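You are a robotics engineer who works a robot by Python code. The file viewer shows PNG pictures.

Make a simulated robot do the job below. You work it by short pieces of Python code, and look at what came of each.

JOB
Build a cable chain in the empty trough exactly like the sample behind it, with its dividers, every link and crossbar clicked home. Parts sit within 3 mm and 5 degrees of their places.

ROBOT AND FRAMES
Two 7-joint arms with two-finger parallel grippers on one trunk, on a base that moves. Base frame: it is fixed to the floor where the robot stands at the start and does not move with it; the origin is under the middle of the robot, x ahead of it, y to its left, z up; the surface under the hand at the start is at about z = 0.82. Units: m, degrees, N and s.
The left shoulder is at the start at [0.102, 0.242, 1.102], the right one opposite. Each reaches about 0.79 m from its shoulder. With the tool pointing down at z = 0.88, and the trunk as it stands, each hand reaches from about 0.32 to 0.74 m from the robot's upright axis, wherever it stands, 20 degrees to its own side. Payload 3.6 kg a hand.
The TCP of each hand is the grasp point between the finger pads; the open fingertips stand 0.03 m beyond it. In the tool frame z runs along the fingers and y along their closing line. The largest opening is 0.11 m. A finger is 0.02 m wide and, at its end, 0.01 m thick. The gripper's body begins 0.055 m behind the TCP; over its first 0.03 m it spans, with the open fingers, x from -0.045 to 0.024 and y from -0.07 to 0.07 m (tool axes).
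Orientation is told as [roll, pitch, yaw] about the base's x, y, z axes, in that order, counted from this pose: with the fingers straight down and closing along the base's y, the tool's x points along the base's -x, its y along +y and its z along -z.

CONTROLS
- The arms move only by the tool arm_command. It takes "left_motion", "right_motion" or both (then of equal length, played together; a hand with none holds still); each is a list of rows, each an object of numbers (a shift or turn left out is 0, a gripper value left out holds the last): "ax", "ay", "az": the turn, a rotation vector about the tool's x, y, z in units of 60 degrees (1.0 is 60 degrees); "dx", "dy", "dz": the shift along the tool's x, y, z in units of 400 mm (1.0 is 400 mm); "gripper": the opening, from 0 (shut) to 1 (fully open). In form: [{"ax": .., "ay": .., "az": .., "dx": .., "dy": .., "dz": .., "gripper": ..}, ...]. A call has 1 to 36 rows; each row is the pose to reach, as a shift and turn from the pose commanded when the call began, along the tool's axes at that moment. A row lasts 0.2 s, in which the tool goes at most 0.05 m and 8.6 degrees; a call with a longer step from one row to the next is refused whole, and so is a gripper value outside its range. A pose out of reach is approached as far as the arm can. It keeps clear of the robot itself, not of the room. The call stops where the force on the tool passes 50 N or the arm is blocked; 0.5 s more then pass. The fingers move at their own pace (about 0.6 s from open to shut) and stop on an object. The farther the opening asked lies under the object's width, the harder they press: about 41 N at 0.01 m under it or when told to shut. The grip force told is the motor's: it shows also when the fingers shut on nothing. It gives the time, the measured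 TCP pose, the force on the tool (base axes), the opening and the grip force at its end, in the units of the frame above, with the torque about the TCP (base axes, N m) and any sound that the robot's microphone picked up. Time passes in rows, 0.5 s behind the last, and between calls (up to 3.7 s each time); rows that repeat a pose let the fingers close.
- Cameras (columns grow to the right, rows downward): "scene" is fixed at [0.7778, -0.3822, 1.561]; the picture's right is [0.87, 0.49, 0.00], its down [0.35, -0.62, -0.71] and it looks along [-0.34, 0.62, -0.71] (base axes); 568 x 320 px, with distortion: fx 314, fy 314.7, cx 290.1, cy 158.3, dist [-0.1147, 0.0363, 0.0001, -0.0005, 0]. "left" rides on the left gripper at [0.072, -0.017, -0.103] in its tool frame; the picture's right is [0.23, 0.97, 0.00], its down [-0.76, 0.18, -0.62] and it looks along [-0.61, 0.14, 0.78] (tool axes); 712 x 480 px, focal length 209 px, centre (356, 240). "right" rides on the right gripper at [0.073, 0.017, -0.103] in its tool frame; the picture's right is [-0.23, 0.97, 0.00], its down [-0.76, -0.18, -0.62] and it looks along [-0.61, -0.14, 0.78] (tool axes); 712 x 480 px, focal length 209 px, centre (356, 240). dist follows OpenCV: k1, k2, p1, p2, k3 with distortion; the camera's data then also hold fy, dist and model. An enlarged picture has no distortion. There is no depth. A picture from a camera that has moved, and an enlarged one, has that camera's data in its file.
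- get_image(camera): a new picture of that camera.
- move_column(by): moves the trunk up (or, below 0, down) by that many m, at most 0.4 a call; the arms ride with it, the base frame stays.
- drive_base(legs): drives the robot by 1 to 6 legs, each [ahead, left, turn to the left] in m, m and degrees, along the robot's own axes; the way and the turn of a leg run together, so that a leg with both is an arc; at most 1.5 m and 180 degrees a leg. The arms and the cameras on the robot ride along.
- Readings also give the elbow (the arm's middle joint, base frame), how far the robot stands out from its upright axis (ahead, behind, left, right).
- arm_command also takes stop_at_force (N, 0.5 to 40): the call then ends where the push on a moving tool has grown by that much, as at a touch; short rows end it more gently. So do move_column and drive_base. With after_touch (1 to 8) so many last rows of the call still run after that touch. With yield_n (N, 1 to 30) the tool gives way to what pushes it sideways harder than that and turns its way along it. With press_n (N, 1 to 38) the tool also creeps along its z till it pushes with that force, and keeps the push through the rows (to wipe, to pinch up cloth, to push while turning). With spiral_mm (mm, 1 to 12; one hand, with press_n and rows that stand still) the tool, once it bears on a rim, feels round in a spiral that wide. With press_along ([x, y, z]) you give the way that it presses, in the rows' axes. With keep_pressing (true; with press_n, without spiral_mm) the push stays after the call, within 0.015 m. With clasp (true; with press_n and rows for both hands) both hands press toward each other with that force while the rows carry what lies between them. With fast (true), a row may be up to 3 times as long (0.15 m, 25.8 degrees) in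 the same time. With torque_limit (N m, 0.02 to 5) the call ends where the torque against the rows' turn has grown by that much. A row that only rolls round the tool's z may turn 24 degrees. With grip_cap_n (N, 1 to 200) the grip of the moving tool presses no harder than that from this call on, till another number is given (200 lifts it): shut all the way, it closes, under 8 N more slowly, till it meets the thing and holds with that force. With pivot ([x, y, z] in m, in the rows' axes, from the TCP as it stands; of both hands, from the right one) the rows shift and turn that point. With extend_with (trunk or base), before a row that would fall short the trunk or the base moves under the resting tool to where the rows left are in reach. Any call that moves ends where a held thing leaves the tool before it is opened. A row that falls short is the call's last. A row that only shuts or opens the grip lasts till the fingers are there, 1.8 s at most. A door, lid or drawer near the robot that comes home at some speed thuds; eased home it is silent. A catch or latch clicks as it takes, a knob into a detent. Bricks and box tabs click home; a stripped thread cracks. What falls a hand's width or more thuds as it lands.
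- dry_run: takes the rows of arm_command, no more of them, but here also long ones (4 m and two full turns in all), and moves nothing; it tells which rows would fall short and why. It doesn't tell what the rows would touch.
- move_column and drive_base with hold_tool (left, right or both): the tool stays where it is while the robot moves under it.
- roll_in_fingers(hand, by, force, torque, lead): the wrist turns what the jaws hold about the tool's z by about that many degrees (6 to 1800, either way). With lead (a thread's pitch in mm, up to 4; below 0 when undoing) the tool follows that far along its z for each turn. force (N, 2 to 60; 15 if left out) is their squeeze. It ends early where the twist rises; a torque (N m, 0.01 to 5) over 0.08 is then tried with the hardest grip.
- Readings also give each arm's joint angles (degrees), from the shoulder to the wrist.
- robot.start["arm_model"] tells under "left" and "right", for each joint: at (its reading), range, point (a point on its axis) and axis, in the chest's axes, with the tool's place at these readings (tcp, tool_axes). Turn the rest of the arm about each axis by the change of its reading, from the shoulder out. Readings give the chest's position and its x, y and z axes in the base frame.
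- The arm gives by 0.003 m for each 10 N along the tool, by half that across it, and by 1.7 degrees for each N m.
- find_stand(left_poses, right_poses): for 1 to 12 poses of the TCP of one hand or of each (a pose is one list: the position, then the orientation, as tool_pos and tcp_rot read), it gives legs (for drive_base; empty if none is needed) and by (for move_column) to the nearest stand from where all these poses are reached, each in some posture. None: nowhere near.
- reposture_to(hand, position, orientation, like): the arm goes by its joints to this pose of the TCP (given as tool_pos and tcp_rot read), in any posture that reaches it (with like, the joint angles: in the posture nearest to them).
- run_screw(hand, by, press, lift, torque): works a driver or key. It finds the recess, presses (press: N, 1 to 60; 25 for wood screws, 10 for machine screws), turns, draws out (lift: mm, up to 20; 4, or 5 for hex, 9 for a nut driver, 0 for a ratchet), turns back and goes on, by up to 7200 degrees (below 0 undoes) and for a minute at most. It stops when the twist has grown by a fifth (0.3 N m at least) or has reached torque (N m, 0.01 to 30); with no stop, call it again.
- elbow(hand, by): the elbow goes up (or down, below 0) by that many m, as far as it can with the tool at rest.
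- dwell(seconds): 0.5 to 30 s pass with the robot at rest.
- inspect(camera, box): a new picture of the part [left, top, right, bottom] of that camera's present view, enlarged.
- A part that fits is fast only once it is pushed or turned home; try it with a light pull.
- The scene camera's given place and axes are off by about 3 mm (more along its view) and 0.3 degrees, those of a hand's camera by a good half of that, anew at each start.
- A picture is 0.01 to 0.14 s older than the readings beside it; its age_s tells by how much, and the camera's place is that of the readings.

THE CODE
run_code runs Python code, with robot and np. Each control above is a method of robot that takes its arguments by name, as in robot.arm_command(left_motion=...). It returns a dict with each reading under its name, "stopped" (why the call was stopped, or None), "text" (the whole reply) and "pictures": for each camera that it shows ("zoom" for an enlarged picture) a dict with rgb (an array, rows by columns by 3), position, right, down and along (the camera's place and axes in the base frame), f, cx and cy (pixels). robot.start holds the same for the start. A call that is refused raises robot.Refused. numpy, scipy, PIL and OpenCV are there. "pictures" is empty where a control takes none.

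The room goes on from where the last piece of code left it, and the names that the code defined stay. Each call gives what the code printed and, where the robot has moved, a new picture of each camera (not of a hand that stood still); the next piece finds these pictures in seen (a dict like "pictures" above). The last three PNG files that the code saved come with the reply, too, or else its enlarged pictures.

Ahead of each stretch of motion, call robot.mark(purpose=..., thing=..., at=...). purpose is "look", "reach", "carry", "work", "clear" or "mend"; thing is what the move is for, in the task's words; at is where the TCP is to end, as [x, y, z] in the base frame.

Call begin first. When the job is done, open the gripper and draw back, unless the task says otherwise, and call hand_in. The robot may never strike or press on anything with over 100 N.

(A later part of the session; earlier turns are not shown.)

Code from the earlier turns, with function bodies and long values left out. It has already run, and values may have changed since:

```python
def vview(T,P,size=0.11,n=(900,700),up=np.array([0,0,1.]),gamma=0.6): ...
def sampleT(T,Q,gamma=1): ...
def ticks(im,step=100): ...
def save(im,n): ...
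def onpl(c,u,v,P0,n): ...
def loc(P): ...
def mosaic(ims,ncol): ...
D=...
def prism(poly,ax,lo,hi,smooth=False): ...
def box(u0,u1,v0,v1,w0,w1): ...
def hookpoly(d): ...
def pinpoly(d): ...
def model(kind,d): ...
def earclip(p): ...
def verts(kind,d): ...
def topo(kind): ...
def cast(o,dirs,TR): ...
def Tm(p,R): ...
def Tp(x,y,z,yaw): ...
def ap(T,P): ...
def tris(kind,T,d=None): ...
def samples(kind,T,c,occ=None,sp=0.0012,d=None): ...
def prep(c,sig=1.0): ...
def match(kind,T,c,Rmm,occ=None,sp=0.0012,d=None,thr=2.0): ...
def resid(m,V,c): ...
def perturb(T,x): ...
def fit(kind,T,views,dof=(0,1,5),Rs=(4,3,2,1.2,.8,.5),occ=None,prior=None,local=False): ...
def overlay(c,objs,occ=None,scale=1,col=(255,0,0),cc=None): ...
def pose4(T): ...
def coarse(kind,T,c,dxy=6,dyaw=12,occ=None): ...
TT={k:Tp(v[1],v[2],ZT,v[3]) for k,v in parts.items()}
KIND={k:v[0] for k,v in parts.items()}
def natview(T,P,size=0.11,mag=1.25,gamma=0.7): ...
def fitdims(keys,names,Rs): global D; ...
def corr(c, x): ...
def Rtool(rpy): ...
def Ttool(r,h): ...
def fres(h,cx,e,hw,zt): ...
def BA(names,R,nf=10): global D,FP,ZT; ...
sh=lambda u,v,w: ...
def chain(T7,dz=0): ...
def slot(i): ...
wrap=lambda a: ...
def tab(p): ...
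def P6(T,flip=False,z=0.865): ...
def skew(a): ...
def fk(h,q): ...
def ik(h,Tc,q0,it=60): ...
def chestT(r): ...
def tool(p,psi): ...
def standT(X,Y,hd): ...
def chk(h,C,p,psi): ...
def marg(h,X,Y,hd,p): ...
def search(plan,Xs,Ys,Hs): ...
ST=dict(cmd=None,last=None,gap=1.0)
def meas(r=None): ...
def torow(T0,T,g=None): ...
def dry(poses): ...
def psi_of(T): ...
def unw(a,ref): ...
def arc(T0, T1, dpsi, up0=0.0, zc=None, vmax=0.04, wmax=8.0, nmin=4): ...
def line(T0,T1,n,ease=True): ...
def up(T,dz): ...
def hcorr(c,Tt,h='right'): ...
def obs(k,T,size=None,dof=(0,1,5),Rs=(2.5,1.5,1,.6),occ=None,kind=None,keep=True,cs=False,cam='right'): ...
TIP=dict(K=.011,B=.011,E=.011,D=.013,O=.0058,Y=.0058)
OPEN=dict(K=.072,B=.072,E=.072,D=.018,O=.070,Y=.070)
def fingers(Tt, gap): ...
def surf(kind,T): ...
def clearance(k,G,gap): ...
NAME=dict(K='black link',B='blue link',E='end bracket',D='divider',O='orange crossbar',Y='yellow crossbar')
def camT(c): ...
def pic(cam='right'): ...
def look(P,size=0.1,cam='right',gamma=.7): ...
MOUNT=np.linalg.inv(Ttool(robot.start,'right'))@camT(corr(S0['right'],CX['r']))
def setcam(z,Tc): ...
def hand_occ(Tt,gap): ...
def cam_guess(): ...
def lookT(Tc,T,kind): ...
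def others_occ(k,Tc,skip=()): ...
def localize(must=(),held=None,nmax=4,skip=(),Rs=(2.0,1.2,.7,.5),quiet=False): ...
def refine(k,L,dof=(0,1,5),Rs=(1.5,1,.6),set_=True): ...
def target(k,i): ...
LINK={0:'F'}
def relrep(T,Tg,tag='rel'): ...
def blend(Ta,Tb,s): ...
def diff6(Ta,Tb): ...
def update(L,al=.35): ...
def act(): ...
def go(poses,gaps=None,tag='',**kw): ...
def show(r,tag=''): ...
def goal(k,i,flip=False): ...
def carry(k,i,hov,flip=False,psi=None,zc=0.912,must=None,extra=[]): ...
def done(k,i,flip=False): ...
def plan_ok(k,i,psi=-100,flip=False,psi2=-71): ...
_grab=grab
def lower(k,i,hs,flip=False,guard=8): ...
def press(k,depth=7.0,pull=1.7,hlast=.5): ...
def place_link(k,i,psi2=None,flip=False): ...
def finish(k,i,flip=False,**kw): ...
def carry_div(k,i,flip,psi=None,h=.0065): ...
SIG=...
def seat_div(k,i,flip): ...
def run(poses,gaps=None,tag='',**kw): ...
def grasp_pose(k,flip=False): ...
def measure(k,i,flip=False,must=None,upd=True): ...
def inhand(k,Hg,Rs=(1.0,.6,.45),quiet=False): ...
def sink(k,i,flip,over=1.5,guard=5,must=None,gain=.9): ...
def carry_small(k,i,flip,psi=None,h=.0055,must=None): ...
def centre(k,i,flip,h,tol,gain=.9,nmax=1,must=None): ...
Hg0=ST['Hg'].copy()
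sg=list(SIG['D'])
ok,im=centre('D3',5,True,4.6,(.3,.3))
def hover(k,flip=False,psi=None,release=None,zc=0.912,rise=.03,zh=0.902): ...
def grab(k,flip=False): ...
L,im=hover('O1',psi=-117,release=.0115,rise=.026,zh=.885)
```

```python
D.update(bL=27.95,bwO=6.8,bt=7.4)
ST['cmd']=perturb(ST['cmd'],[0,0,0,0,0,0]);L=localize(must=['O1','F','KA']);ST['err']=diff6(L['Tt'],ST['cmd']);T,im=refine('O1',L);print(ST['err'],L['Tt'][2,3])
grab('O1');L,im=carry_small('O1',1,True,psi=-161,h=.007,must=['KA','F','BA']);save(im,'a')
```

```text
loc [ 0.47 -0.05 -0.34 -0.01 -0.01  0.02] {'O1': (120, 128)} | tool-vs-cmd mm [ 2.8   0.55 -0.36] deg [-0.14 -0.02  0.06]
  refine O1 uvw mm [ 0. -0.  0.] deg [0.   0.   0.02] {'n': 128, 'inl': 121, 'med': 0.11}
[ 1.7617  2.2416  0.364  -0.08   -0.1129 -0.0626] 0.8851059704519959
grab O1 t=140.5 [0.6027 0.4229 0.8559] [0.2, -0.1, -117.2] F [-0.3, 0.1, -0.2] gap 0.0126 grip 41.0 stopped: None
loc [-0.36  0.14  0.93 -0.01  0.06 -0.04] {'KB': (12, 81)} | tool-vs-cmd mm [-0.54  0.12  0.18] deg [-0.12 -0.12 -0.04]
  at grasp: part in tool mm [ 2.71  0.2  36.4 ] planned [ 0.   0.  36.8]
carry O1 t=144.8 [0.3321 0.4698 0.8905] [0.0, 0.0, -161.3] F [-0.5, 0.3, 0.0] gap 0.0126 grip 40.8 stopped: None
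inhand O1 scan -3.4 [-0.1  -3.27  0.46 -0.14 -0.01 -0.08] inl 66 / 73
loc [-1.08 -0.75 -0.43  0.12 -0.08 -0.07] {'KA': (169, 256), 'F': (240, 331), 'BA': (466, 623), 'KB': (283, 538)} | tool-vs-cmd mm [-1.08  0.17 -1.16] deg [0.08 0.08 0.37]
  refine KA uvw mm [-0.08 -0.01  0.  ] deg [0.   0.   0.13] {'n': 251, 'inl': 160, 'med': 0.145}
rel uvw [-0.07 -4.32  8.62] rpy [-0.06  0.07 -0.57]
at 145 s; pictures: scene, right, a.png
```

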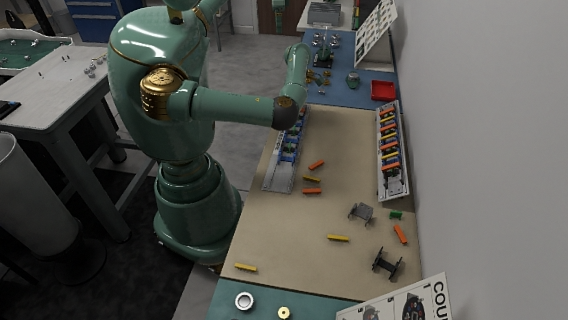

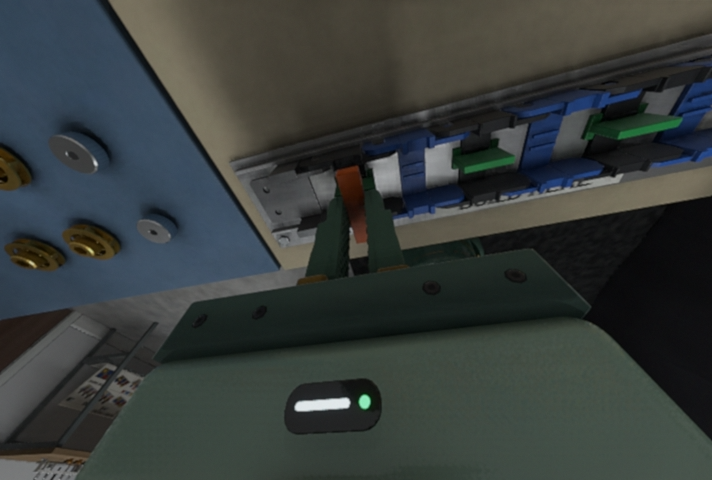

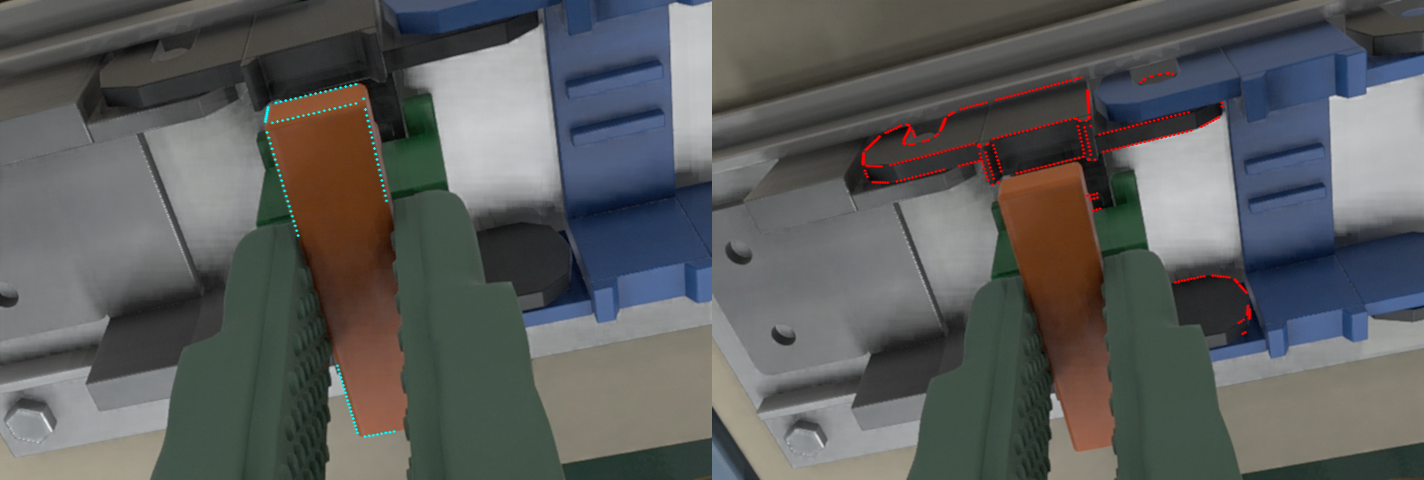

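```python
ST['Hg']=ST['held'][1].copy()
ok,im=centre('O1',1,True,6.5,(.4,.25),gain=1.0,must=['KA','F','BA']);print(ok)
H=ST['held'][1];L=ST['L']
z=setcam(look(ap(camT(pic())@np.linalg.inv(L['Tc']),ap(L['Tt']@H,np.array([0,.024,.003]))),.045),L['Tc'])
save(overlay(z,[('O',L['Tt']@H),('K',TT['KA'])],L['hocc'],scale=1.5 if 0 else 1),'a')
```

```text
centre t=145.7 [0.3368 0.4696 0.8862] [0.0, -0.1, -160.7] F [-0.1, -0.3, -0.2] gap 0.0126 grip 41.1 stopped: None
inhand O1 scan 0.0 [-0.01  0.07  0.16 -0.05  0.   -0.03] inl 72 / 73
loc [-0.99 -0.11  0.79  0.06 -0.06 -0.11] {'KA': (156, 229), 'F': (232, 316), 'BA': (453, 628), 'KB': (277, 539)} | tool-vs-cmd mm [-0.17  0.52 -0.69] deg [ 0.07 -0.03  0.17]
  refine KA uvw mm [-0.14 -0.02  0.  ] deg [0.   0.   0.25] {'n': 228, 'inl': 137, 'med': 0.18}
rel uvw [0.35 0.54 6.6 ] rpy [-0.2   0.09 -0.2 ]
False
at 146 s; pictures: scene, right, a.png
```

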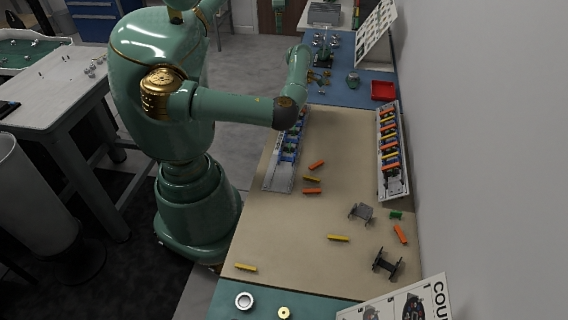

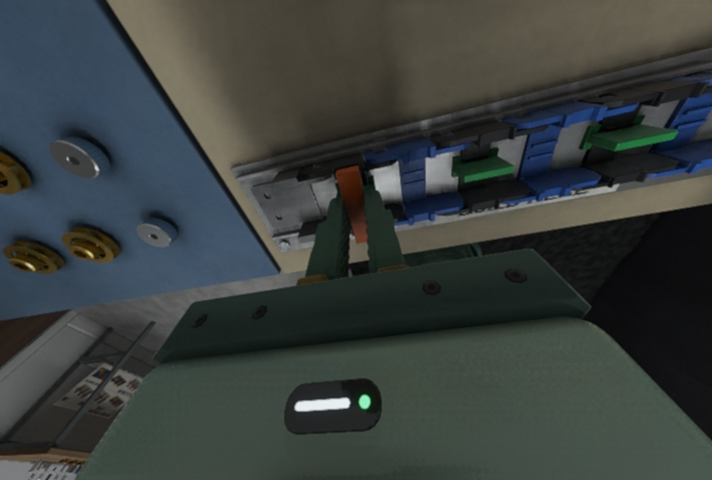

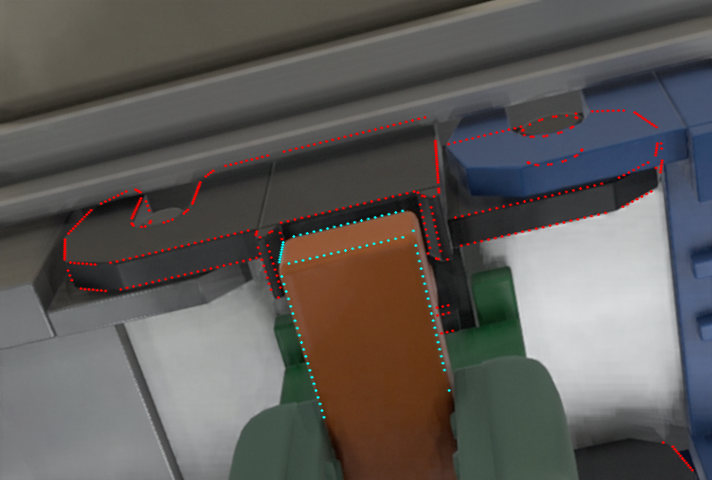

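```python
r,im=sink('O1',1,True,over=0.3,guard=6,must=['KA','F','BA'],gain=.85);save(im,'a')
```

```text
sink O1 t=147.5 [0.3352 0.4715 0.8812] [0.0, 0.0, -160.7] F [-0.3, -1.5, 3.5] gap 0.0126 grip 41.2 stopped: None
inhand O1 scan 0.0 [-0.05 -0.    0.1  -0.02 -0.01 -0.03] inl 68 / 72
loc [ 0.42 -0.41 -0.21  0.05 -0.07 -0.12] {'KA': (138, 207), 'F': (215, 303), 'BA': (466, 631), 'KB': (279, 539)} | tool-vs-cmd mm [-0.27 -0.4  -1.45] deg [0.06 0.01 0.19]
  refine KA uvw mm [-0.06 -0.03  0.  ] deg [0.   0.   0.13] {'n': 215, 'inl': 127, 'med': 0.184}
rel uvw [-0.82 -0.08  0.4 ] rpy [-0.13  0.07 -0.09]
at 148 s; pictures: scene, right, a.png
```

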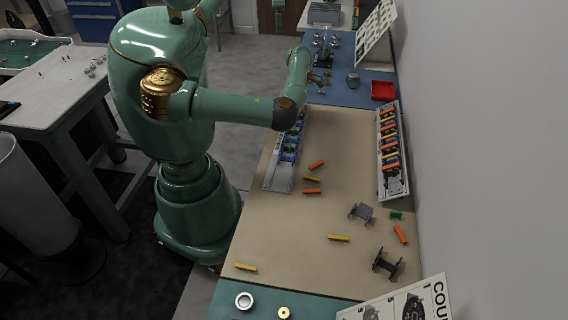

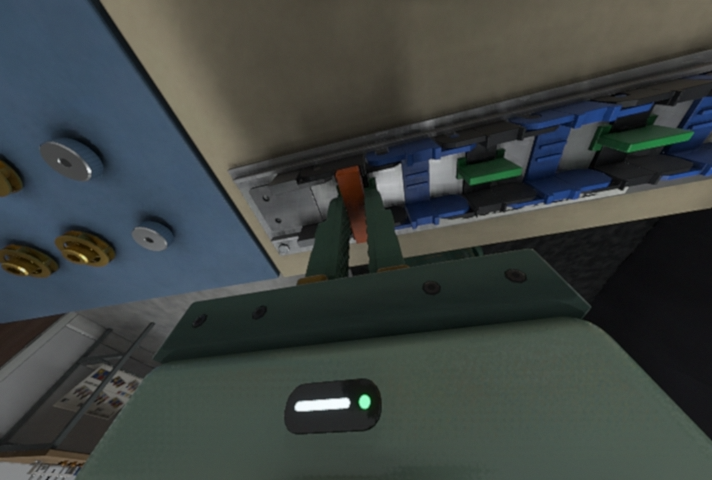

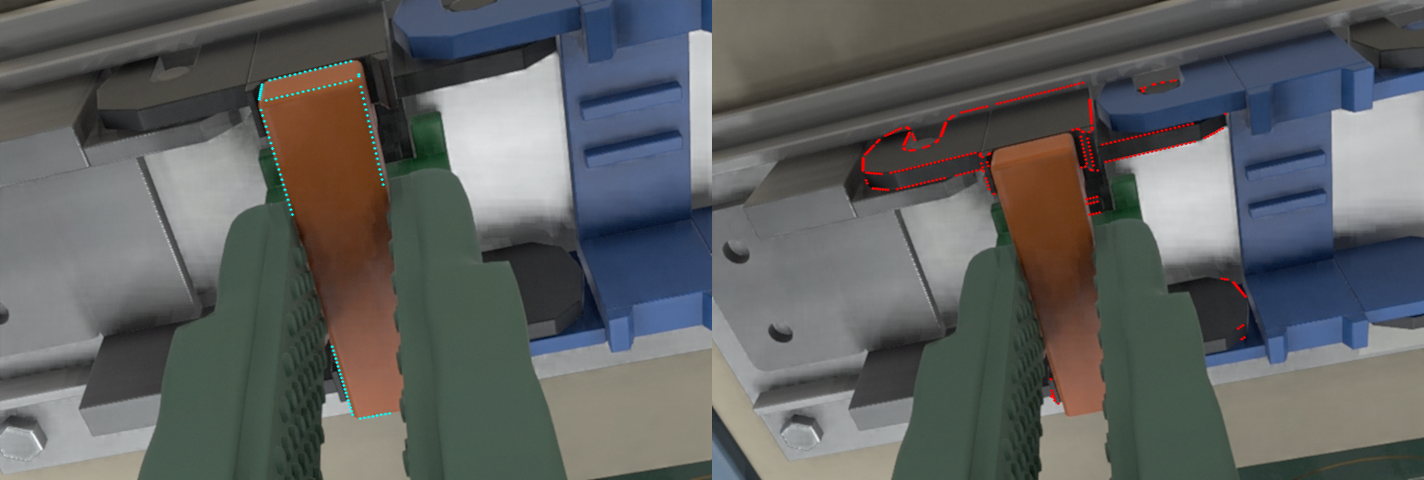

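```python
def press_rel(k,i,flip,depth=7.0,pull=1.6,must=None,seat=-.2):
    e=ST['rel'];Fz=max(ST['last']['right_contact_force'][2],0);free=e[2,3]*1000-Fz/2.7-seat
    T0=ST['cmd'].copy();dw=-(ST['goal'][:3,:2]@e[:2,3]*1000)*.5
    robot.mark(purpose='work',thing=NAME[KIND[k]],at=[float(v) for v in (ST['goal']@np.linalg.inv(ST['held'][1]))[:3,3]])
    zs=[-depth*.45,-depth*.8,-depth,-depth,-depth*.45,pull*.5,pull,pull]
    r=run([perturb(T0,[dw[0],dw[1],z-free,0,0,0]) for z in zs],None,'press '+k)
    ok=('snap' in r['text'] or 'click' in r['text']) and r['right_contact_force'][2]<-1.8
    L,im=measure(k,i,flip,upd=False,must=must);save(im[:,:712],'a');print('OK' if ok else 'CHECK');return ok
ok=press_rel('O1',1,True,must=['KA','F','BA'])
```

```text
press O1 t=149.2 [0.3354 0.47   0.8812] [0.1, -0.1, -160.7] F [-0.7, -2.6, -3.8] gap 0.0126 grip 40.9 stopped: None
   >> heard: snap
inhand O1 scan 0.0 [-0.07 -0.01  0.11 -0.03 -0.01 -0.06] inl 56 / 71
loc [-0.29 -0.01 -0.67  0.09 -0.07 -0.11] {'KA': (151, 212), 'F': (224, 306), 'BA': (458, 630), 'KB': (277, 539)} | tool-vs-cmd mm [-0.62 -0.22  1.83] deg [-0.03 -0.07  0.18]
  refine KA uvw mm [-0.05 -0.03  0.  ] deg [0.   0.   0.13] {'n': 214, 'inl': 137, 'med': 0.141}
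rel uvw [-0.2  -0.45 -0.57] rpy [-0.22 -0.03 -0.12]
OK
at 149 s; pictures: scene, a.png
```

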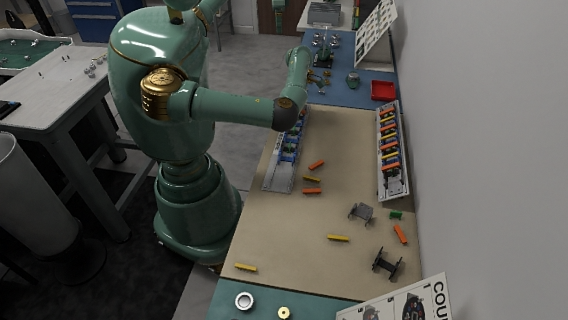

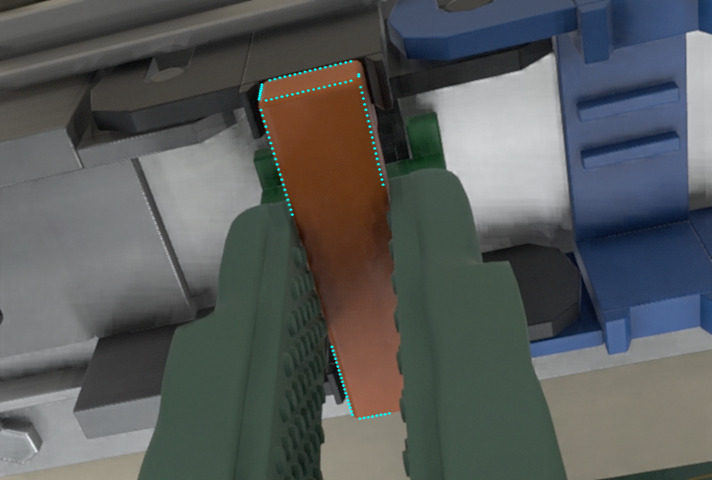

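```python
D.update(bwY=4.8)
def grab(k,flip=False):
    ST['err']=ST['err']*np.array([.75,.75,.6,0,0,.5]);r=_grab(k,flip)
    L=localize(held=ST['held'],nmax=5);H=np.linalg.inv(L['Tt'])@TT[k];Hg=ST['held'][1].copy()
    print('  at grasp: part in tool mm',(H[:3,3]*1000).round(2),'planned',(Hg[:3,3]*1000).round(2))
    Hg[2,3]=H[2,3];H,im=inhand(k,Hg);ST['held']=(k,H);return r
_goal=goal
def goal(k,i,flip=False):
    T=_goal(k,i,flip)
    return T@sh(0,-.2,-.4) if KIND[k] in 'OY' else T
def done(k,i,flip=False):
    TT[k]=_goal(k,i,flip)@sh(0,0,-.3 if KIND[k] in 'OY' else 0)
    if KIND[k] in 'KBE': LINK[i]=k
def mustfor(i): return [LINK[i],LINK[i-1]]+([LINK[i+1]] if i+1 in LINK else [])
done('O1',1,True)
assert plan_ok('Y1',2,psi=-170,psi2=-161)
L,im=hover('Y1',psi=-170,release=.024,rise=.016,zh=.882)
grab('Y1');L,im=carry_small('Y1',2,True,psi=-161,h=.0075,must=mustfor(2));save(im,'a')
```

```text
dry Y1 -170 every row is in reach
open t=150.2 [0.336  0.471  0.8806] [0.1, -0.1, -160.7] F [-0.6, -0.2, 0.1] gap 0.0235 grip 0.1 stopped: None
hover Y1 t=153.2 [0.5214 0.2126 0.8829] [0.3, -0.2, -169.8] F [-0.8, 0.0, 0.6] gap 0.0235 grip 0.1 stopped: None
loc [-0.29 -0.32  0.38  0.01  0.04  0.09] {'Y1': (104, 121), 'O2': (141, 150), 'O3': (80, 84)} | tool-vs-cmd mm [ 0.46  0.45 -1.37] deg [-0.27 -0.16 -0.04]
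  refine Y1 uvw mm [-0.17  0.07  0.  ] deg [ 0.    0.   -0.47] {'n': 120, 'inl': 92, 'med': 0.112}
grab Y1 t=155.5 [0.5205 0.2125 0.8571] [-0.3, 0.1, -170.3] F [-0.3, 0.6, 0.2] gap 0.0087 grip 41.1 stopped: None
loc [ 1.12 -0.1  -0.3   0.05  0.09  0.05] {'O2': (140, 149), 'O3': (69, 86), 'KB': (4, 78)} | tool-vs-cmd mm [ 0.78 -0.16 -0.02] deg [0.34 0.02 0.01]
  at grasp: part in tool mm [-0.57  0.59 36.28] planned [-0.  -0.  36.8]
inhand Y1 scan -0.7 [ 0.05 -0.64  0.15 -0.06 -0.03 -0.08] inl 58 / 90
carry Y1 t=159.0 [0.3491 0.4265 0.8886] [0.2, 0.1, -161.0] F [-0.1, 0.2, -0.2] gap 0.0087 grip 41.0 stopped: None
inhand Y1 scan 0.2 [ 0.04  0.15  0.2  -0.07 -0.03 -0.06] inl 83 / 91
loc [ 0.37  0.57  0.04  0.11  0.01 -0.1 ] {'KB': (368, 549), 'KA': (137, 298), 'BA': (190, 253), 'BB': (437, 632)} | tool-vs-cmd mm [-0.13 -0.3  -0.58] deg [-0.07  0.08  0.22]
  refine BA uvw mm [-0.05  0.02  0.  ] deg [0.   0.   0.11] {'n': 255, 'inl': 185, 'med': 0.107}
rel uvw [-0.27  0.09  8.28] rpy [ 0.   -0.09 -0.39]
at 159 s; pictures: scene, right, a.png
```

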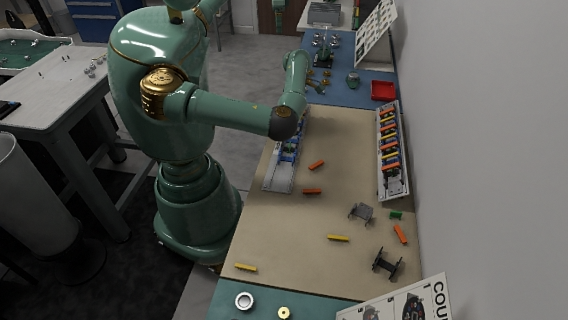

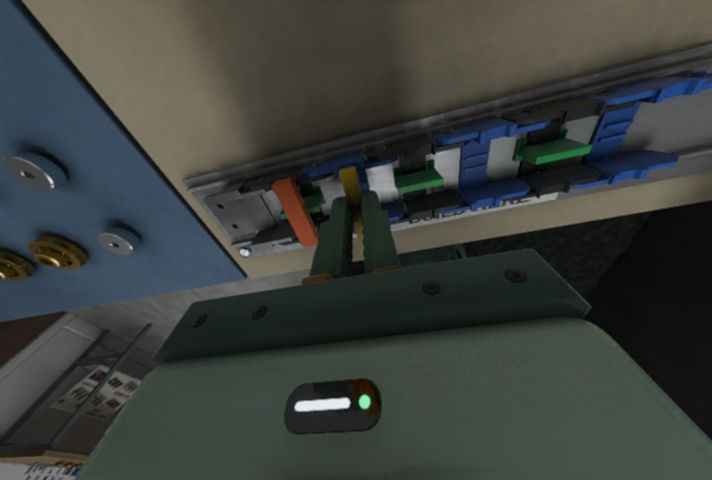

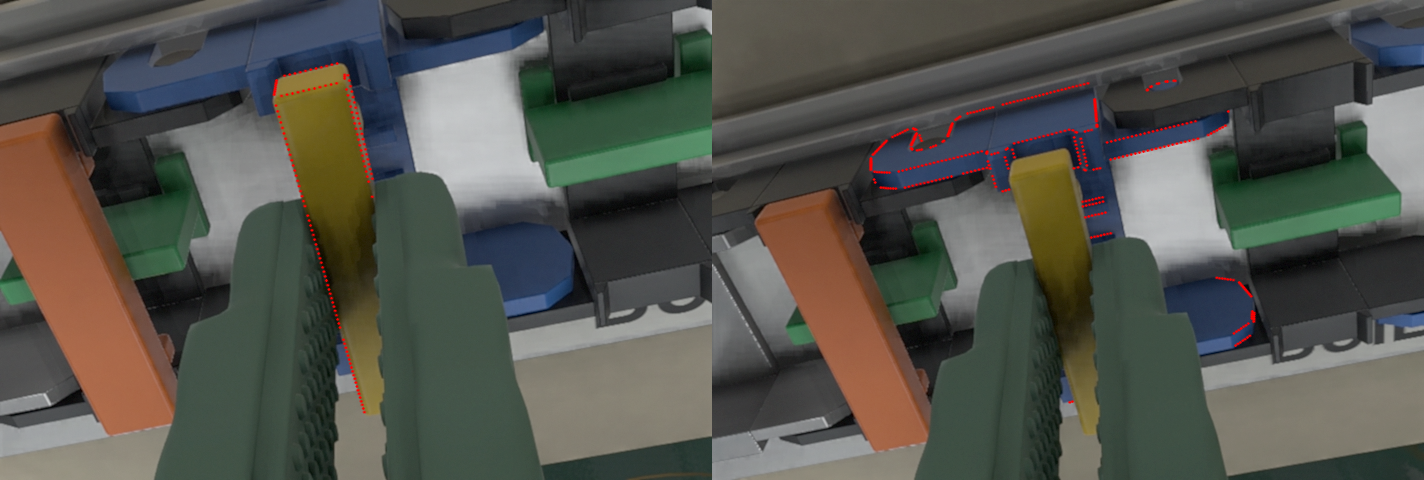

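```python
def seat_bar(k,i):
    m=mustfor(i);d=ST['rel'][:2,3]*1000
    if abs(d[0])>1.2 or abs(d[1])>.7:
        ok,im=centre(k,i,True,6.6,(.6,.4),must=m);save(im,'a');assert ok
    r,im=sink(k,i,True,over=0.0,guard=6,must=m,gain=.8);save(im,'a')
    assert ST['rel'][2,3]<.0025
    return press_rel(k,i,True,must=m,seat=0)
ok=seat_bar('Y1',2)
```

```text
sink Y1 t=161.3 [0.3504 0.4274 0.8817] [0.3, 0.0, -160.4] F [0.9, -1.1, -2.1] gap 0.0087 grip 40.8 stopped: stopped in row 8 (right hand): the force on the tool changed by as much as was asked; the commanded pose now lies on the row's line, as far along as the tool got
   >> heard: snap
   >> stopped in row 8 (right hand): the force on the tool changed by as much as was asked; the commanded pose now lies on the row's line, as far along as the tool got
inhand Y1 scan 0.2 [ 0.02  0.08  0.23 -0.09 -0.03 -0.1 ] inl 76 / 92
loc [-0.32 -0.39 -0.42  0.13 -0.   -0.18] {'KB': (365, 542), 'KA': (150, 290), 'BA': (181, 237), 'BB': (450, 632)} | tool-vs-cmd mm [ 0.08 -0.13  0.77] deg [-0.08  0.   -0.06]
  refine BA uvw mm [-0.01  0.01  0.  ] deg [0.   0.   0.09] {'n': 240, 'inl': 186, 'med': 0.106}
rel uvw [0.06 0.08 0.46] rpy [-0.06 -0.13  0.1 ]
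press Y1 t=163.1 [0.3504 0.4275 0.8817] [0.3, 0.0, -160.5] F [0.7, -3.4, -2.5] gap 0.0087 grip 41.2 stopped: None
inhand Y1 scan 0.2 [ 0.03  0.06  0.22 -0.1  -0.03 -0.11] inl 75 / 91
loc [-0.24 -0.46 -0.5   0.16  0.02 -0.12] {'KB': (369, 542), 'KA': (148, 290), 'BA': (181, 238), 'BB': (447, 632)} | tool-vs-cmd mm [ 0.14 -0.12  1.92] deg [-0.05 -0.   -0.05]
  refine BA uvw mm [-0.01  0.01  0.  ] deg [0.   0.   0.09] {'n': 240, 'inl': 187, 'med': 0.098}
rel uvw [0.03 0.07 0.43] rpy [-0.07 -0.1   0.09]
CHECK
at 163 s; pictures: scene, right, a.png
```

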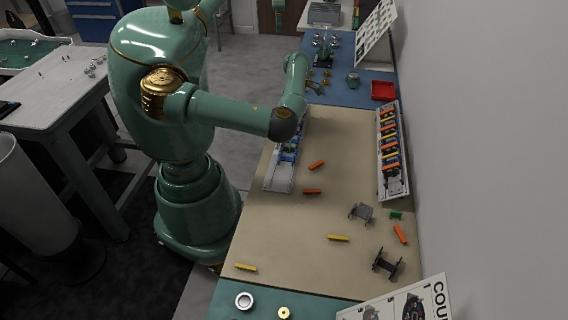

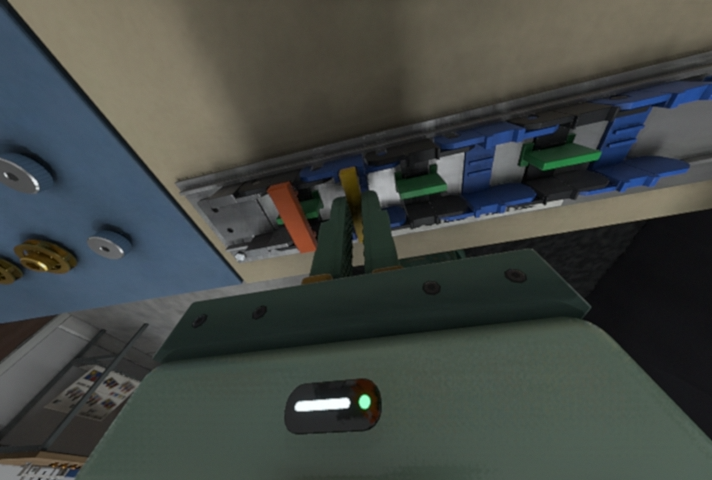

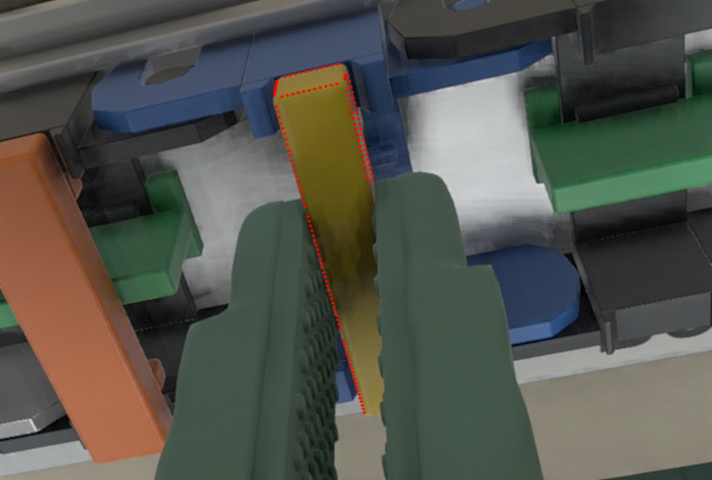

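```python
def seat_bar(k,i):
    m=mustfor(i);d=ST['rel'][:2,3]*1000
    if abs(d[0])>1.2 or abs(d[1])>.7:
        ok,im=centre(k,i,True,6.9,(.6,.4),must=m);save(im,'a');assert ok
    r,im=sink(k,i,True,over=-0.3,guard=7,must=m,gain=.8);save(im,'a')
    assert ST['rel'][2,3]<.003
    if 'snap' in r['text']:
        dz=(r['right_contact_force'][2]+4.5)/2.7;T=up(ST['cmd'],dz/1000)
        robot.mark(purpose='work',thing=NAME[KIND[k]],at=[float(v) for v in ST['L']['Tt'][:3,3]])
        r=run([T]*3,None,'pull');ok=r['right_contact_force'][2]<-1.8
        L,im=measure(k,i,True,upd=False,must=m);save(im[:,:712],'a');print('OK' if ok else 'CHECK');return ok
    return press_rel(k,i,True,must=m,seat=0.1,depth=6,pull=1.8)
def do_bar(k,i,psi):
    assert plan_ok(k,i,psi=psi,psi2=-161)
    L,im=hover(k,psi=psi,release=OPEN[KIND[k]],rise=.016,zh=.882);save(im,'a')
    grab(k);L,im=carry_small(k,i,True,psi=-161,h=.0075,must=mustfor(i));save(im,'a')
    return seat_bar(k,i)
done('Y1',2,True)
ok=do_bar('O2',3,-113)
```

```text
dry O2 -113 every row is in reach
open t=163.7 [0.3497 0.4275 0.8818] [0.3, 0.0, -160.5] F [0.0, -0.6, 1.7] gap 0.0277 grip 0.0 stopped: None
hover O2 t=166.1 [0.5084 0.273  0.8828] [0.3, -0.4, -113.6] F [-0.6, -1.1, 0.9] gap 0.0277 grip 0.0 stopped: None
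loc [ 1.04  0.9  -0.06 -0.09  0.02  0.06] {'O2': (48, 128), 'BB': (345, 527), 'KB': (233, 454), 'KC': (239, 345), 'E': (216, 393)} | tool-vs-cmd mm [ 1.18  0.84 -0.26] deg [-0.24 -0.39  0.02]
  refine O2 uvw mm [-0.44  0.15  0.  ] deg [ 0.   0.  -0.3] {'n': 128, 'inl': 106, 'med': 0.101}
grab O2 t=168.1 [0.5077 0.2733 0.8569] [-0.2, 0.0, -113.5] F [0.1, -0.1, 0.0] gap 0.0126 grip 41.4 stopped: None
loc [-0.37  0.72  0.39 -0.04 -0.05  0.01] {'BB': (286, 453), 'KB': (197, 399), 'KC': (157, 249), 'E': (125, 241), 'BC': (54, 86)} | tool-vs-cmd mm [-0.36 -0.77 -0.68] deg [ 0.19 -0.06 -0.26]
  at grasp: part in tool mm [ 0.98  1.31 37.37] planned [ 0.   0.  36.8]
inhand O2 scan 0.2 [-0.12  0.3   0.35 -0.11 -0.01 -0.1 ] inl 54 / 74
carry O2 t=171.4 [0.3648 0.3821 0.8898] [-0.1, 0.2, -160.7] F [0.7, -1.2, 0.2] gap 0.0126 grip 41.8 stopped: None
inhand O2 scan 0.1 [ 0.04  0.15  0.15 -0.07  0.01 -0.07] inl 73 / 74
loc [-0.93  0.61 -0.3   0.03 -0.04 -0.15] {'KB': (147, 213), 'BB': (461, 633), 'BA': (256, 377), 'KC': (268, 546)} | tool-vs-cmd mm [-0.49 -0.93 -0.16] deg [ 0.13  0.23 -0.09]
  refine KB uvw mm [-0.19 -0.11  0.  ] deg [0.   0.   0.01] {'n': 214, 'inl': 157, 'med': 0.13}
rel uvw [-1.17 -0.31  7.81] rpy [0.16 0.14 0.01]
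sink O2 t=173.2 [0.3638 0.3829 0.8829] [-0.2, 0.2, -160.7] F [-0.6, 1.0, 2.8] gap 0.0126 grip 41.2 stopped: None
inhand O2 scan 0.1 [ 0.01  0.13  0.15 -0.07  0.   -0.1 ] inl 72 / 74
loc [ 0.15 -0.07 -0.1  -0.02 -0.07 -0.08] {'KB': (159, 222), 'BB': (468, 631), 'BA': (249, 382), 'KC': (264, 540)} | tool-vs-cmd mm [-0.29 -0.08 -0.61] deg [ 0.16  0.16 -0.06]
  refine KB uvw mm [-0.11 -0.11  0.  ] deg [0.   0.   0.07] {'n': 228, 'inl': 156, 'med': 0.123}
rel uvw [ 0.29 -0.05  0.81] rpy [ 0.17  0.2  -0.08]
press O2 t=174.9 [0.3645 0.3834 0.8822] [-0.3, 0.1, -160.6] F [-1.1, 3.1, -3.7] gap 0.0126 grip 41.3 stopped: None
   >> heard: snap
inhand O2 scan 0.1 [-0.03  0.09  0.12 -0.06 -0.01 -0.09] inl 67 / 74
loc [ 0.12 -0.44 -0.23 -0.05 -0.04 -0.18] {'KB': (166, 213), 'BB': (476, 629), 'BA': (254, 378), 'KC': (267, 539)} | tool-vs-cmd mm [-0.41 -0.44  2.55] deg [ 0.16 -0.02 -0.06]
  refine KB uvw mm [-0.77 -0.09  0.  ] deg [0.  0.  0.1] {'n': 236, 'inl': 132, 'med': 0.214}
rel uvw [-0.91 -0.27 -0.25] rpy [-0.   0.2 -0.1]
OK
at 175 s; pictures: scene, right, a.png
```

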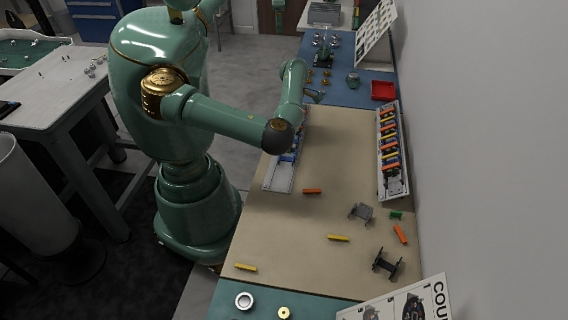

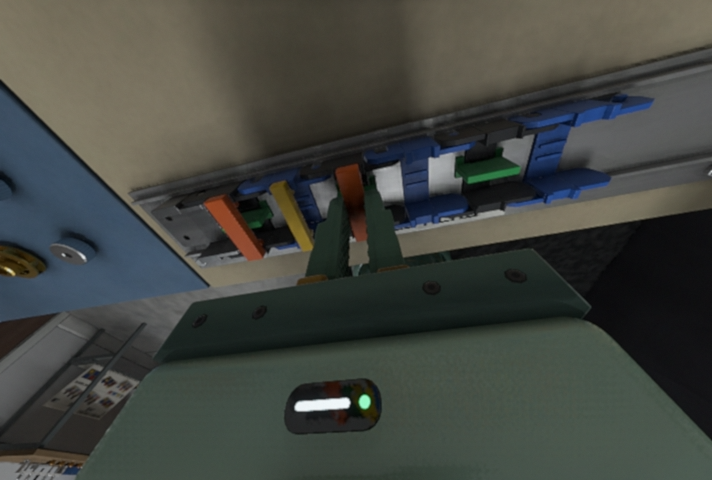

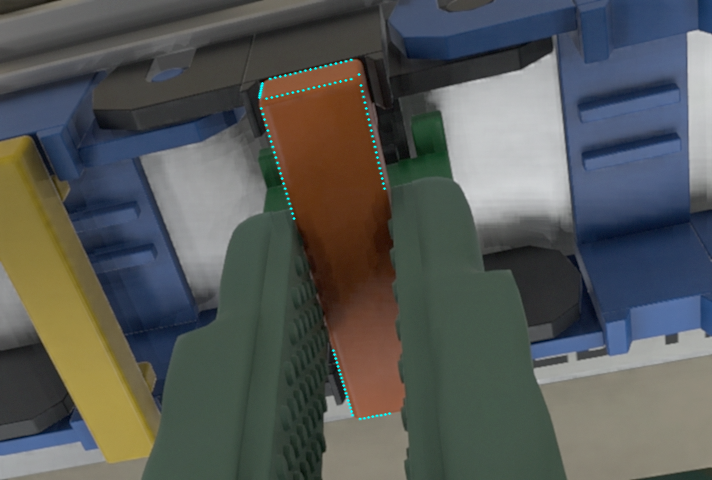

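```python
def measure(k,i,flip=False,must=None,upd=True):
    H,im1=inhand(k,ST['Hg'] if KIND[k] in 'DOY' else ST['held'][1]);ST['held']=(k,H)
    must=must or ([LINK[i-1]] if KIND[k] in 'KBE' else [LINK[i],LINK[i-1]])
    L=localize(must=must,held=ST['held'])
    if upd: update(L)
    T,im2=refine(must[0],L,set_=False,dof=(0,1,5),Rs=(.8,.5))
    if KIND[k] in 'DOY' and np.linalg.norm(T[:3,3]-TT[must[0]][:3,3])<.0004: ST['goal']=T@np.linalg.inv(TT[must[0]])@goal(k,i,flip)
    else: ST['goal']=goal(k,i,flip)
    ST['rel']=relrep(L['Tt']@H,ST['goal'])
    return L,mosaic([im1,im2],2)
done('O2',3,True)
ok=do_bar('Y2',4,-160)
```

```text
dry Y2 -160 every row is in reach
open t=176.3 [0.3651 0.3817 0.8822] [-0.3, 0.1, -160.6] F [-0.4, -0.2, -0.7] gap 0.0237 grip 0.0 stopped: None
hover Y2 t=180.2 [0.6783 0.0576 0.8823] [-0.2, -0.2, -159.7] F [0.4, 1.0, -0.9] gap 0.0237 grip 0.1 stopped: None
loc [ 1.24 -0.45 -0.19  0.02 -0.07  0.03] {'Y2': (134, 160), 'E': (323, 555), 'O3': (64, 89)} | tool-vs-cmd mm [ 0.89  1.04 -0.58] deg [ 0.24 -0.16 -0.18]
  refine Y2 uvw mm [-0.01 -0.25  0.  ] deg [ 0.    0.   -0.42] {'n': 142, 'inl': 100, 'med': 0.138}
grab Y2 t=182.1 [0.6781 0.0587 0.8572] [0.3, 0.1, -160.0] F [0.6, 0.2, 1.6] gap 0.0088 grip 41.2 stopped: None
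loc [ 0.59 -0.61  0.49 -0.05 -0.02 -0.13] {'E': (350, 558)} | tool-vs-cmd mm [ 0.78  1.07 -0.87] deg [-0.31  0.08 -0.13]
  at grasp: part in tool mm [-0.39 -0.77 37.44] planned [ 0.   0.  36.8]
inhand Y2 scan -0.6 [-0.   -0.49  0.29 -0.12 -0.04 -0.24] inl 80 / 91
carry Y2 t=186.2 [0.3794 0.3406 0.8879] [0.1, 0.2, -160.6] F [0.2, 0.0, -0.4] gap 0.0088 grip 40.7 stopped: None
inhand Y2 scan 0.3 [ 0.08  0.18  0.23 -0.04 -0.02 -0.06] inl 80 / 92
loc [-0.29  0.09  0.37 -0.01 -0.02 -0.09] {'KC': (324, 550), 'KB': (177, 303), 'BB': (177, 239), 'BC': (453, 673)} | tool-vs-cmd mm [-0.31 -1.29  0.55] deg [-0.02  0.11 -0.02]
  refine BB uvw mm [-0.  0.  0.] deg [0.   0.   0.17] {'n': 239, 'inl': 180, 'med': 0.112}
rel uvw [-1.2  -0.05  7.17] rpy [ 0.07 -0.04 -0.22]
centre t=187.1 [0.3804 0.3397 0.8889] [0.1, 0.2, -160.6] F [0.2, -0.4, -0.3] gap 0.0088 grip 40.8 stopped: None
inhand Y2 scan 0.3 [ 0.07  0.19  0.23 -0.04 -0.02 -0.06] inl 80 / 92
loc [-0.37  0.61  0.23  0.04 -0.   -0.08] {'KC': (339, 548), 'KB': (173, 298), 'BB': (188, 245), 'BC': (446, 673)} | tool-vs-cmd mm [-0.24 -0.78  0.62] deg [-0.03  0.04 -0.03]
  refine BB uvw mm [-0.02 -0.01  0.  ] deg [0.   0.   0.22] {'n': 252, 'inl': 195, 'med': 0.096}
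rel uvw [-0.07 -0.07  6.62] rpy [ 0.05 -0.05 -0.25]
sink Y2 t=188.6 [0.3792 0.3403 0.8833] [0.1, 0.2, -160.6] F [0.7, -1.2, 3.2] gap 0.0088 grip 41.3 stopped: None
inhand Y2 scan 0.3 [ 0.03  0.16  0.18 -0.05 -0.01 -0.06] inl 80 / 94
loc [ 0.22 -0.92 -1.4   0.09 -0.02 -0.09] {'KC': (316, 542), 'KB': (183, 296), 'BB': (195, 259), 'BC': (466, 671)} | tool-vs-cmd mm [-0.38 -0.24 -0.55] deg [ 0.05  0.12 -0.01]
  refine BB uvw mm [-0.02 -0.02  0.  ] deg [0.  0.  0.2] {'n': 255, 'inl': 206, 'med': 0.085}
rel uvw [ 0.42 -0.14  1.42] rpy [ 0.1   0.04 -0.25]
press Y2 t=190.3 [0.3806 0.3403 0.883 ] [0.2, 0.1, -160.6] F [0.0, 0.4, -4.3] gap 0.0088 grip 41.2 stopped: None
   >> heard: snap
inhand Y2 scan 0.3 [ 0.03  0.14  0.23 -0.07 -0.02 -0.09] inl 78 / 92
loc [-0.37 -0.67 -0.96  0.13  0.08 -0.09] {'KC': (316, 543), 'KB': (179, 292), 'BB': (181, 238), 'BC': (447, 671)} | tool-vs-cmd mm [-0.17 -0.5   2.14] deg [-0.04 -0.1  -0.04]
  refine BB uvw mm [0.01 0.02 0.  ] deg [0.  0.  0.2] {'n': 244, 'inl': 200, 'med': 0.096}
rel uvw [0.05 0.02 0.45] rpy [-0.13 -0.07 -0.25]
OK
at 190 s; pictures: scene, right, a.png
```

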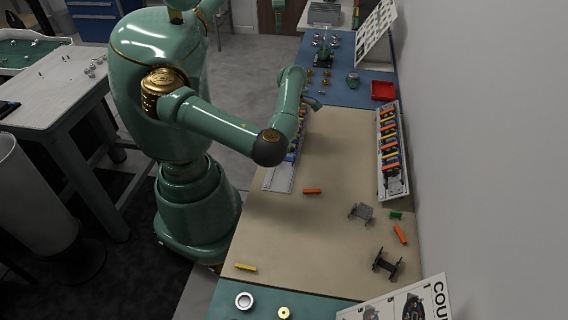

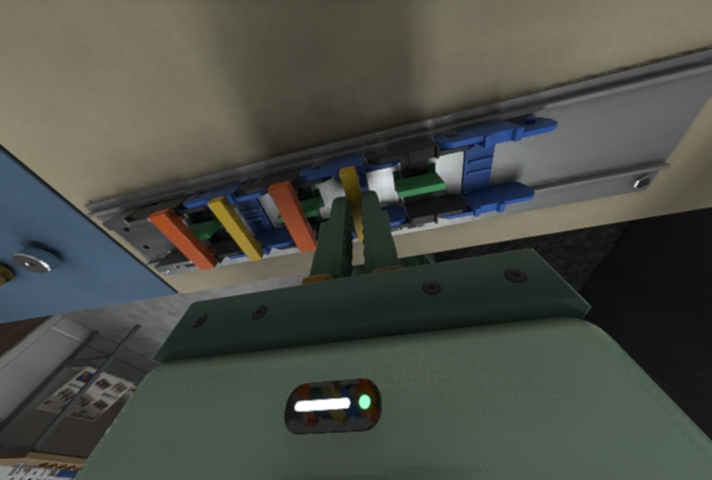

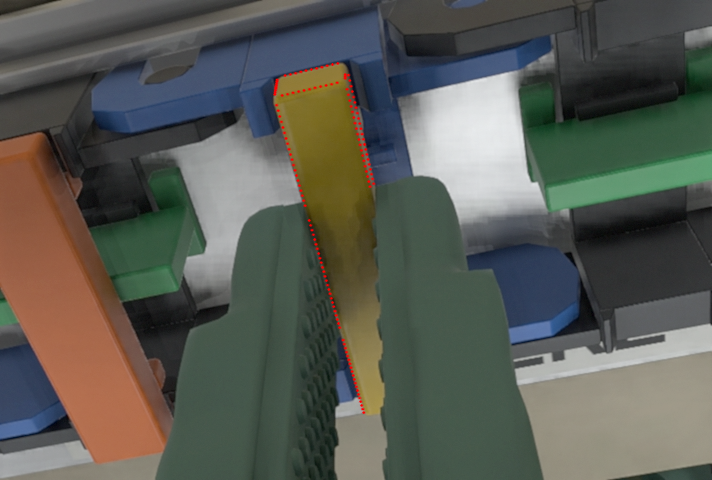

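```python
def seat_bar(k,i):
    m=mustfor(i);d=ST['rel'][:2,3]*1000
    if abs(d[0])>1.8 or abs(d[1])>.9:
        ok,im=centre(k,i,True,6.9,(.6,.4),must=m);save(im,'a');assert ok
    r,im=sink(k,i,True,over=-0.3,guard=7,must=m,gain=.75);save(im,'a')
    assert ST['rel'][2,3]<.003
    if 'snap' in r['text']:
        dz=(r['right_contact_force'][2]+4.5)/2.7;T=up(ST['cmd'],dz/1000)
        robot.mark(purpose='work',thing=NAME[KIND[k]],at=[float(v) for v in ST['L']['Tt'][:3,3]])
        r=run([T]*3,None,'pull');ok=r['right_contact_force'][2]<-1.8
        L,im=measure(k,i,True,upd=False,must=m);save(im[:,:712],'a');print('OK' if ok else 'CHECK');return ok
    return press_rel(k,i,True,must=m,seat=0.1,depth=6,pull=1.8)
done('Y2',4,True)
ok=do_bar('O3',5,-149)
```

```text
dry O3 -149 every row is in reach
open t=190.8 [0.3808 0.3397 0.8847] [0.1, 0.0, -160.6] F [0.0, 0.4, 0.6] gap 0.0275 grip 0.0 stopped: None
hover O3 t=193.6 [0.5453 0.1664 0.8828] [0.3, -0.1, -148.9] F [0.2, -0.2, 0.0] gap 0.0275 grip 0.1 stopped: None
loc [ 0.09  0.87 -0.1  -0.06 -0.15  0.19] {'O3': (89, 128), 'BC': (196, 335), 'KC': (106, 249), 'BB': (121, 287), 'Y2': (24, 101)} | tool-vs-cmd mm [ 0.56  1.17 -0.24] deg [-0.33  0.04 -0.28]
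  refine O3 uvw mm [-0.13 -0.07  0.  ] deg [ 0.    0.   -0.15] {'n': 128, 'inl': 111, 'med': 0.136}
grab O3 t=195.5 [0.5438 0.1692 0.8581] [0.2, -0.2, -149.4] F [-0.1, -1.0, 1.4] gap 0.0126 grip 40.1 stopped: None
loc [-0.47 -0.6  -0.74  0.06 -0.    0.06] {'BB': (84, 256), 'Y2': (8, 168), 'KC': (46, 154), 'BC': (41, 111)} | tool-vs-cmd mm [-0.71 -0.89 -0.15] deg [-0.11 -0.19  0.1 ]
  at grasp: part in tool mm [ 1.11  1.39 36.86] planned [ 0.  -0.  36.8]
inhand O3 scan 0.3 [-0.06  0.4   0.32 -0.07  0.   -0.01] inl 68 / 74
carry O3 t=198.6 [0.3937 0.2979 0.8889] [0.2, 0.0, -160.8] F [1.1, -0.5, -0.3] gap 0.0126 grip 40.9 stopped: None
inhand O3 scan 0.1 [ 0.    0.12  0.15 -0.04  0.01 -0.05] inl 68 / 74
loc [ 0.23 -0.88 -0.72  0.06  0.01 -0.09] {'KC': (108, 211), 'BC': (461, 679), 'BB': (253, 375), 'KB': (244, 405)} | tool-vs-cmd mm [-0.64 -1.49  0.16] deg [-0.04 -0.12 -0.08]
  refine KC uvw mm [-0.15 -0.26  0.  ] deg [ 0.    0.   -0.22] {'n': 215, 'inl': 140, 'med': 0.113}
rel uvw [-1.61 -0.86  7.49] rpy [-0.16 -0.04  0.25]
sink O3 t=200.4 [0.3941 0.2957 0.884 ] [0.1, -0.1, -161.3] F [0.2, 0.0, 3.3] gap 0.0126 grip 41.3 stopped: None
inhand O3 scan 0.1 [-0.03  0.1   0.15 -0.02 -0.   -0.07] inl 71 / 74
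loc [ 0.57  0.01 -1.41 -0.02 -0.04 -0.06] {'KC': (124, 213), 'BC': (483, 673), 'BB': (256, 378), 'KB': (234, 397)} | tool-vs-cmd mm [-0.29 -0.29 -0.51] deg [-0.03 -0.12  0.26]
  refine KC uvw mm [-0.09 -0.27  0.  ] deg [ 0.    0.   -0.22] {'n': 216, 'inl': 154, 'med': 0.115}
rel uvw [ 0.31 -0.14  0.91] rpy [-0.18 -0.05 -0.28]
press O3 t=202.2 [0.3946 0.2956 0.8824] [0.2, -0.2, -161.3] F [-0.7, 0.4, -5.4] gap 0.0126 grip 40.7 stopped: None
   >> heard: snap
inhand O3 scan 0.0 [-0.08  0.05  0.11 -0.01 -0.02 -0.06] inl 69 / 74
loc [-0.2  -0.17 -0.97  0.15  0.02 -0.11] {'KC': (115, 214), 'BC': (487, 672), 'BB': (250, 376), 'KB': (236, 397)} | tool-vs-cmd mm [-0.34 -0.57  2.65] deg [-0.01 -0.24  0.23]
  refine KC uvw mm [-0.07 -0.28  0.  ] deg [ 0.    0.   -0.24] {'n': 212, 'inl': 148, 'med': 0.098}
rel uvw [-0.16 -0.26 -0.07] rpy [-0.29 -0.04 -0.24]
OK
at 202 s; pictures: scene, right, a.png
```

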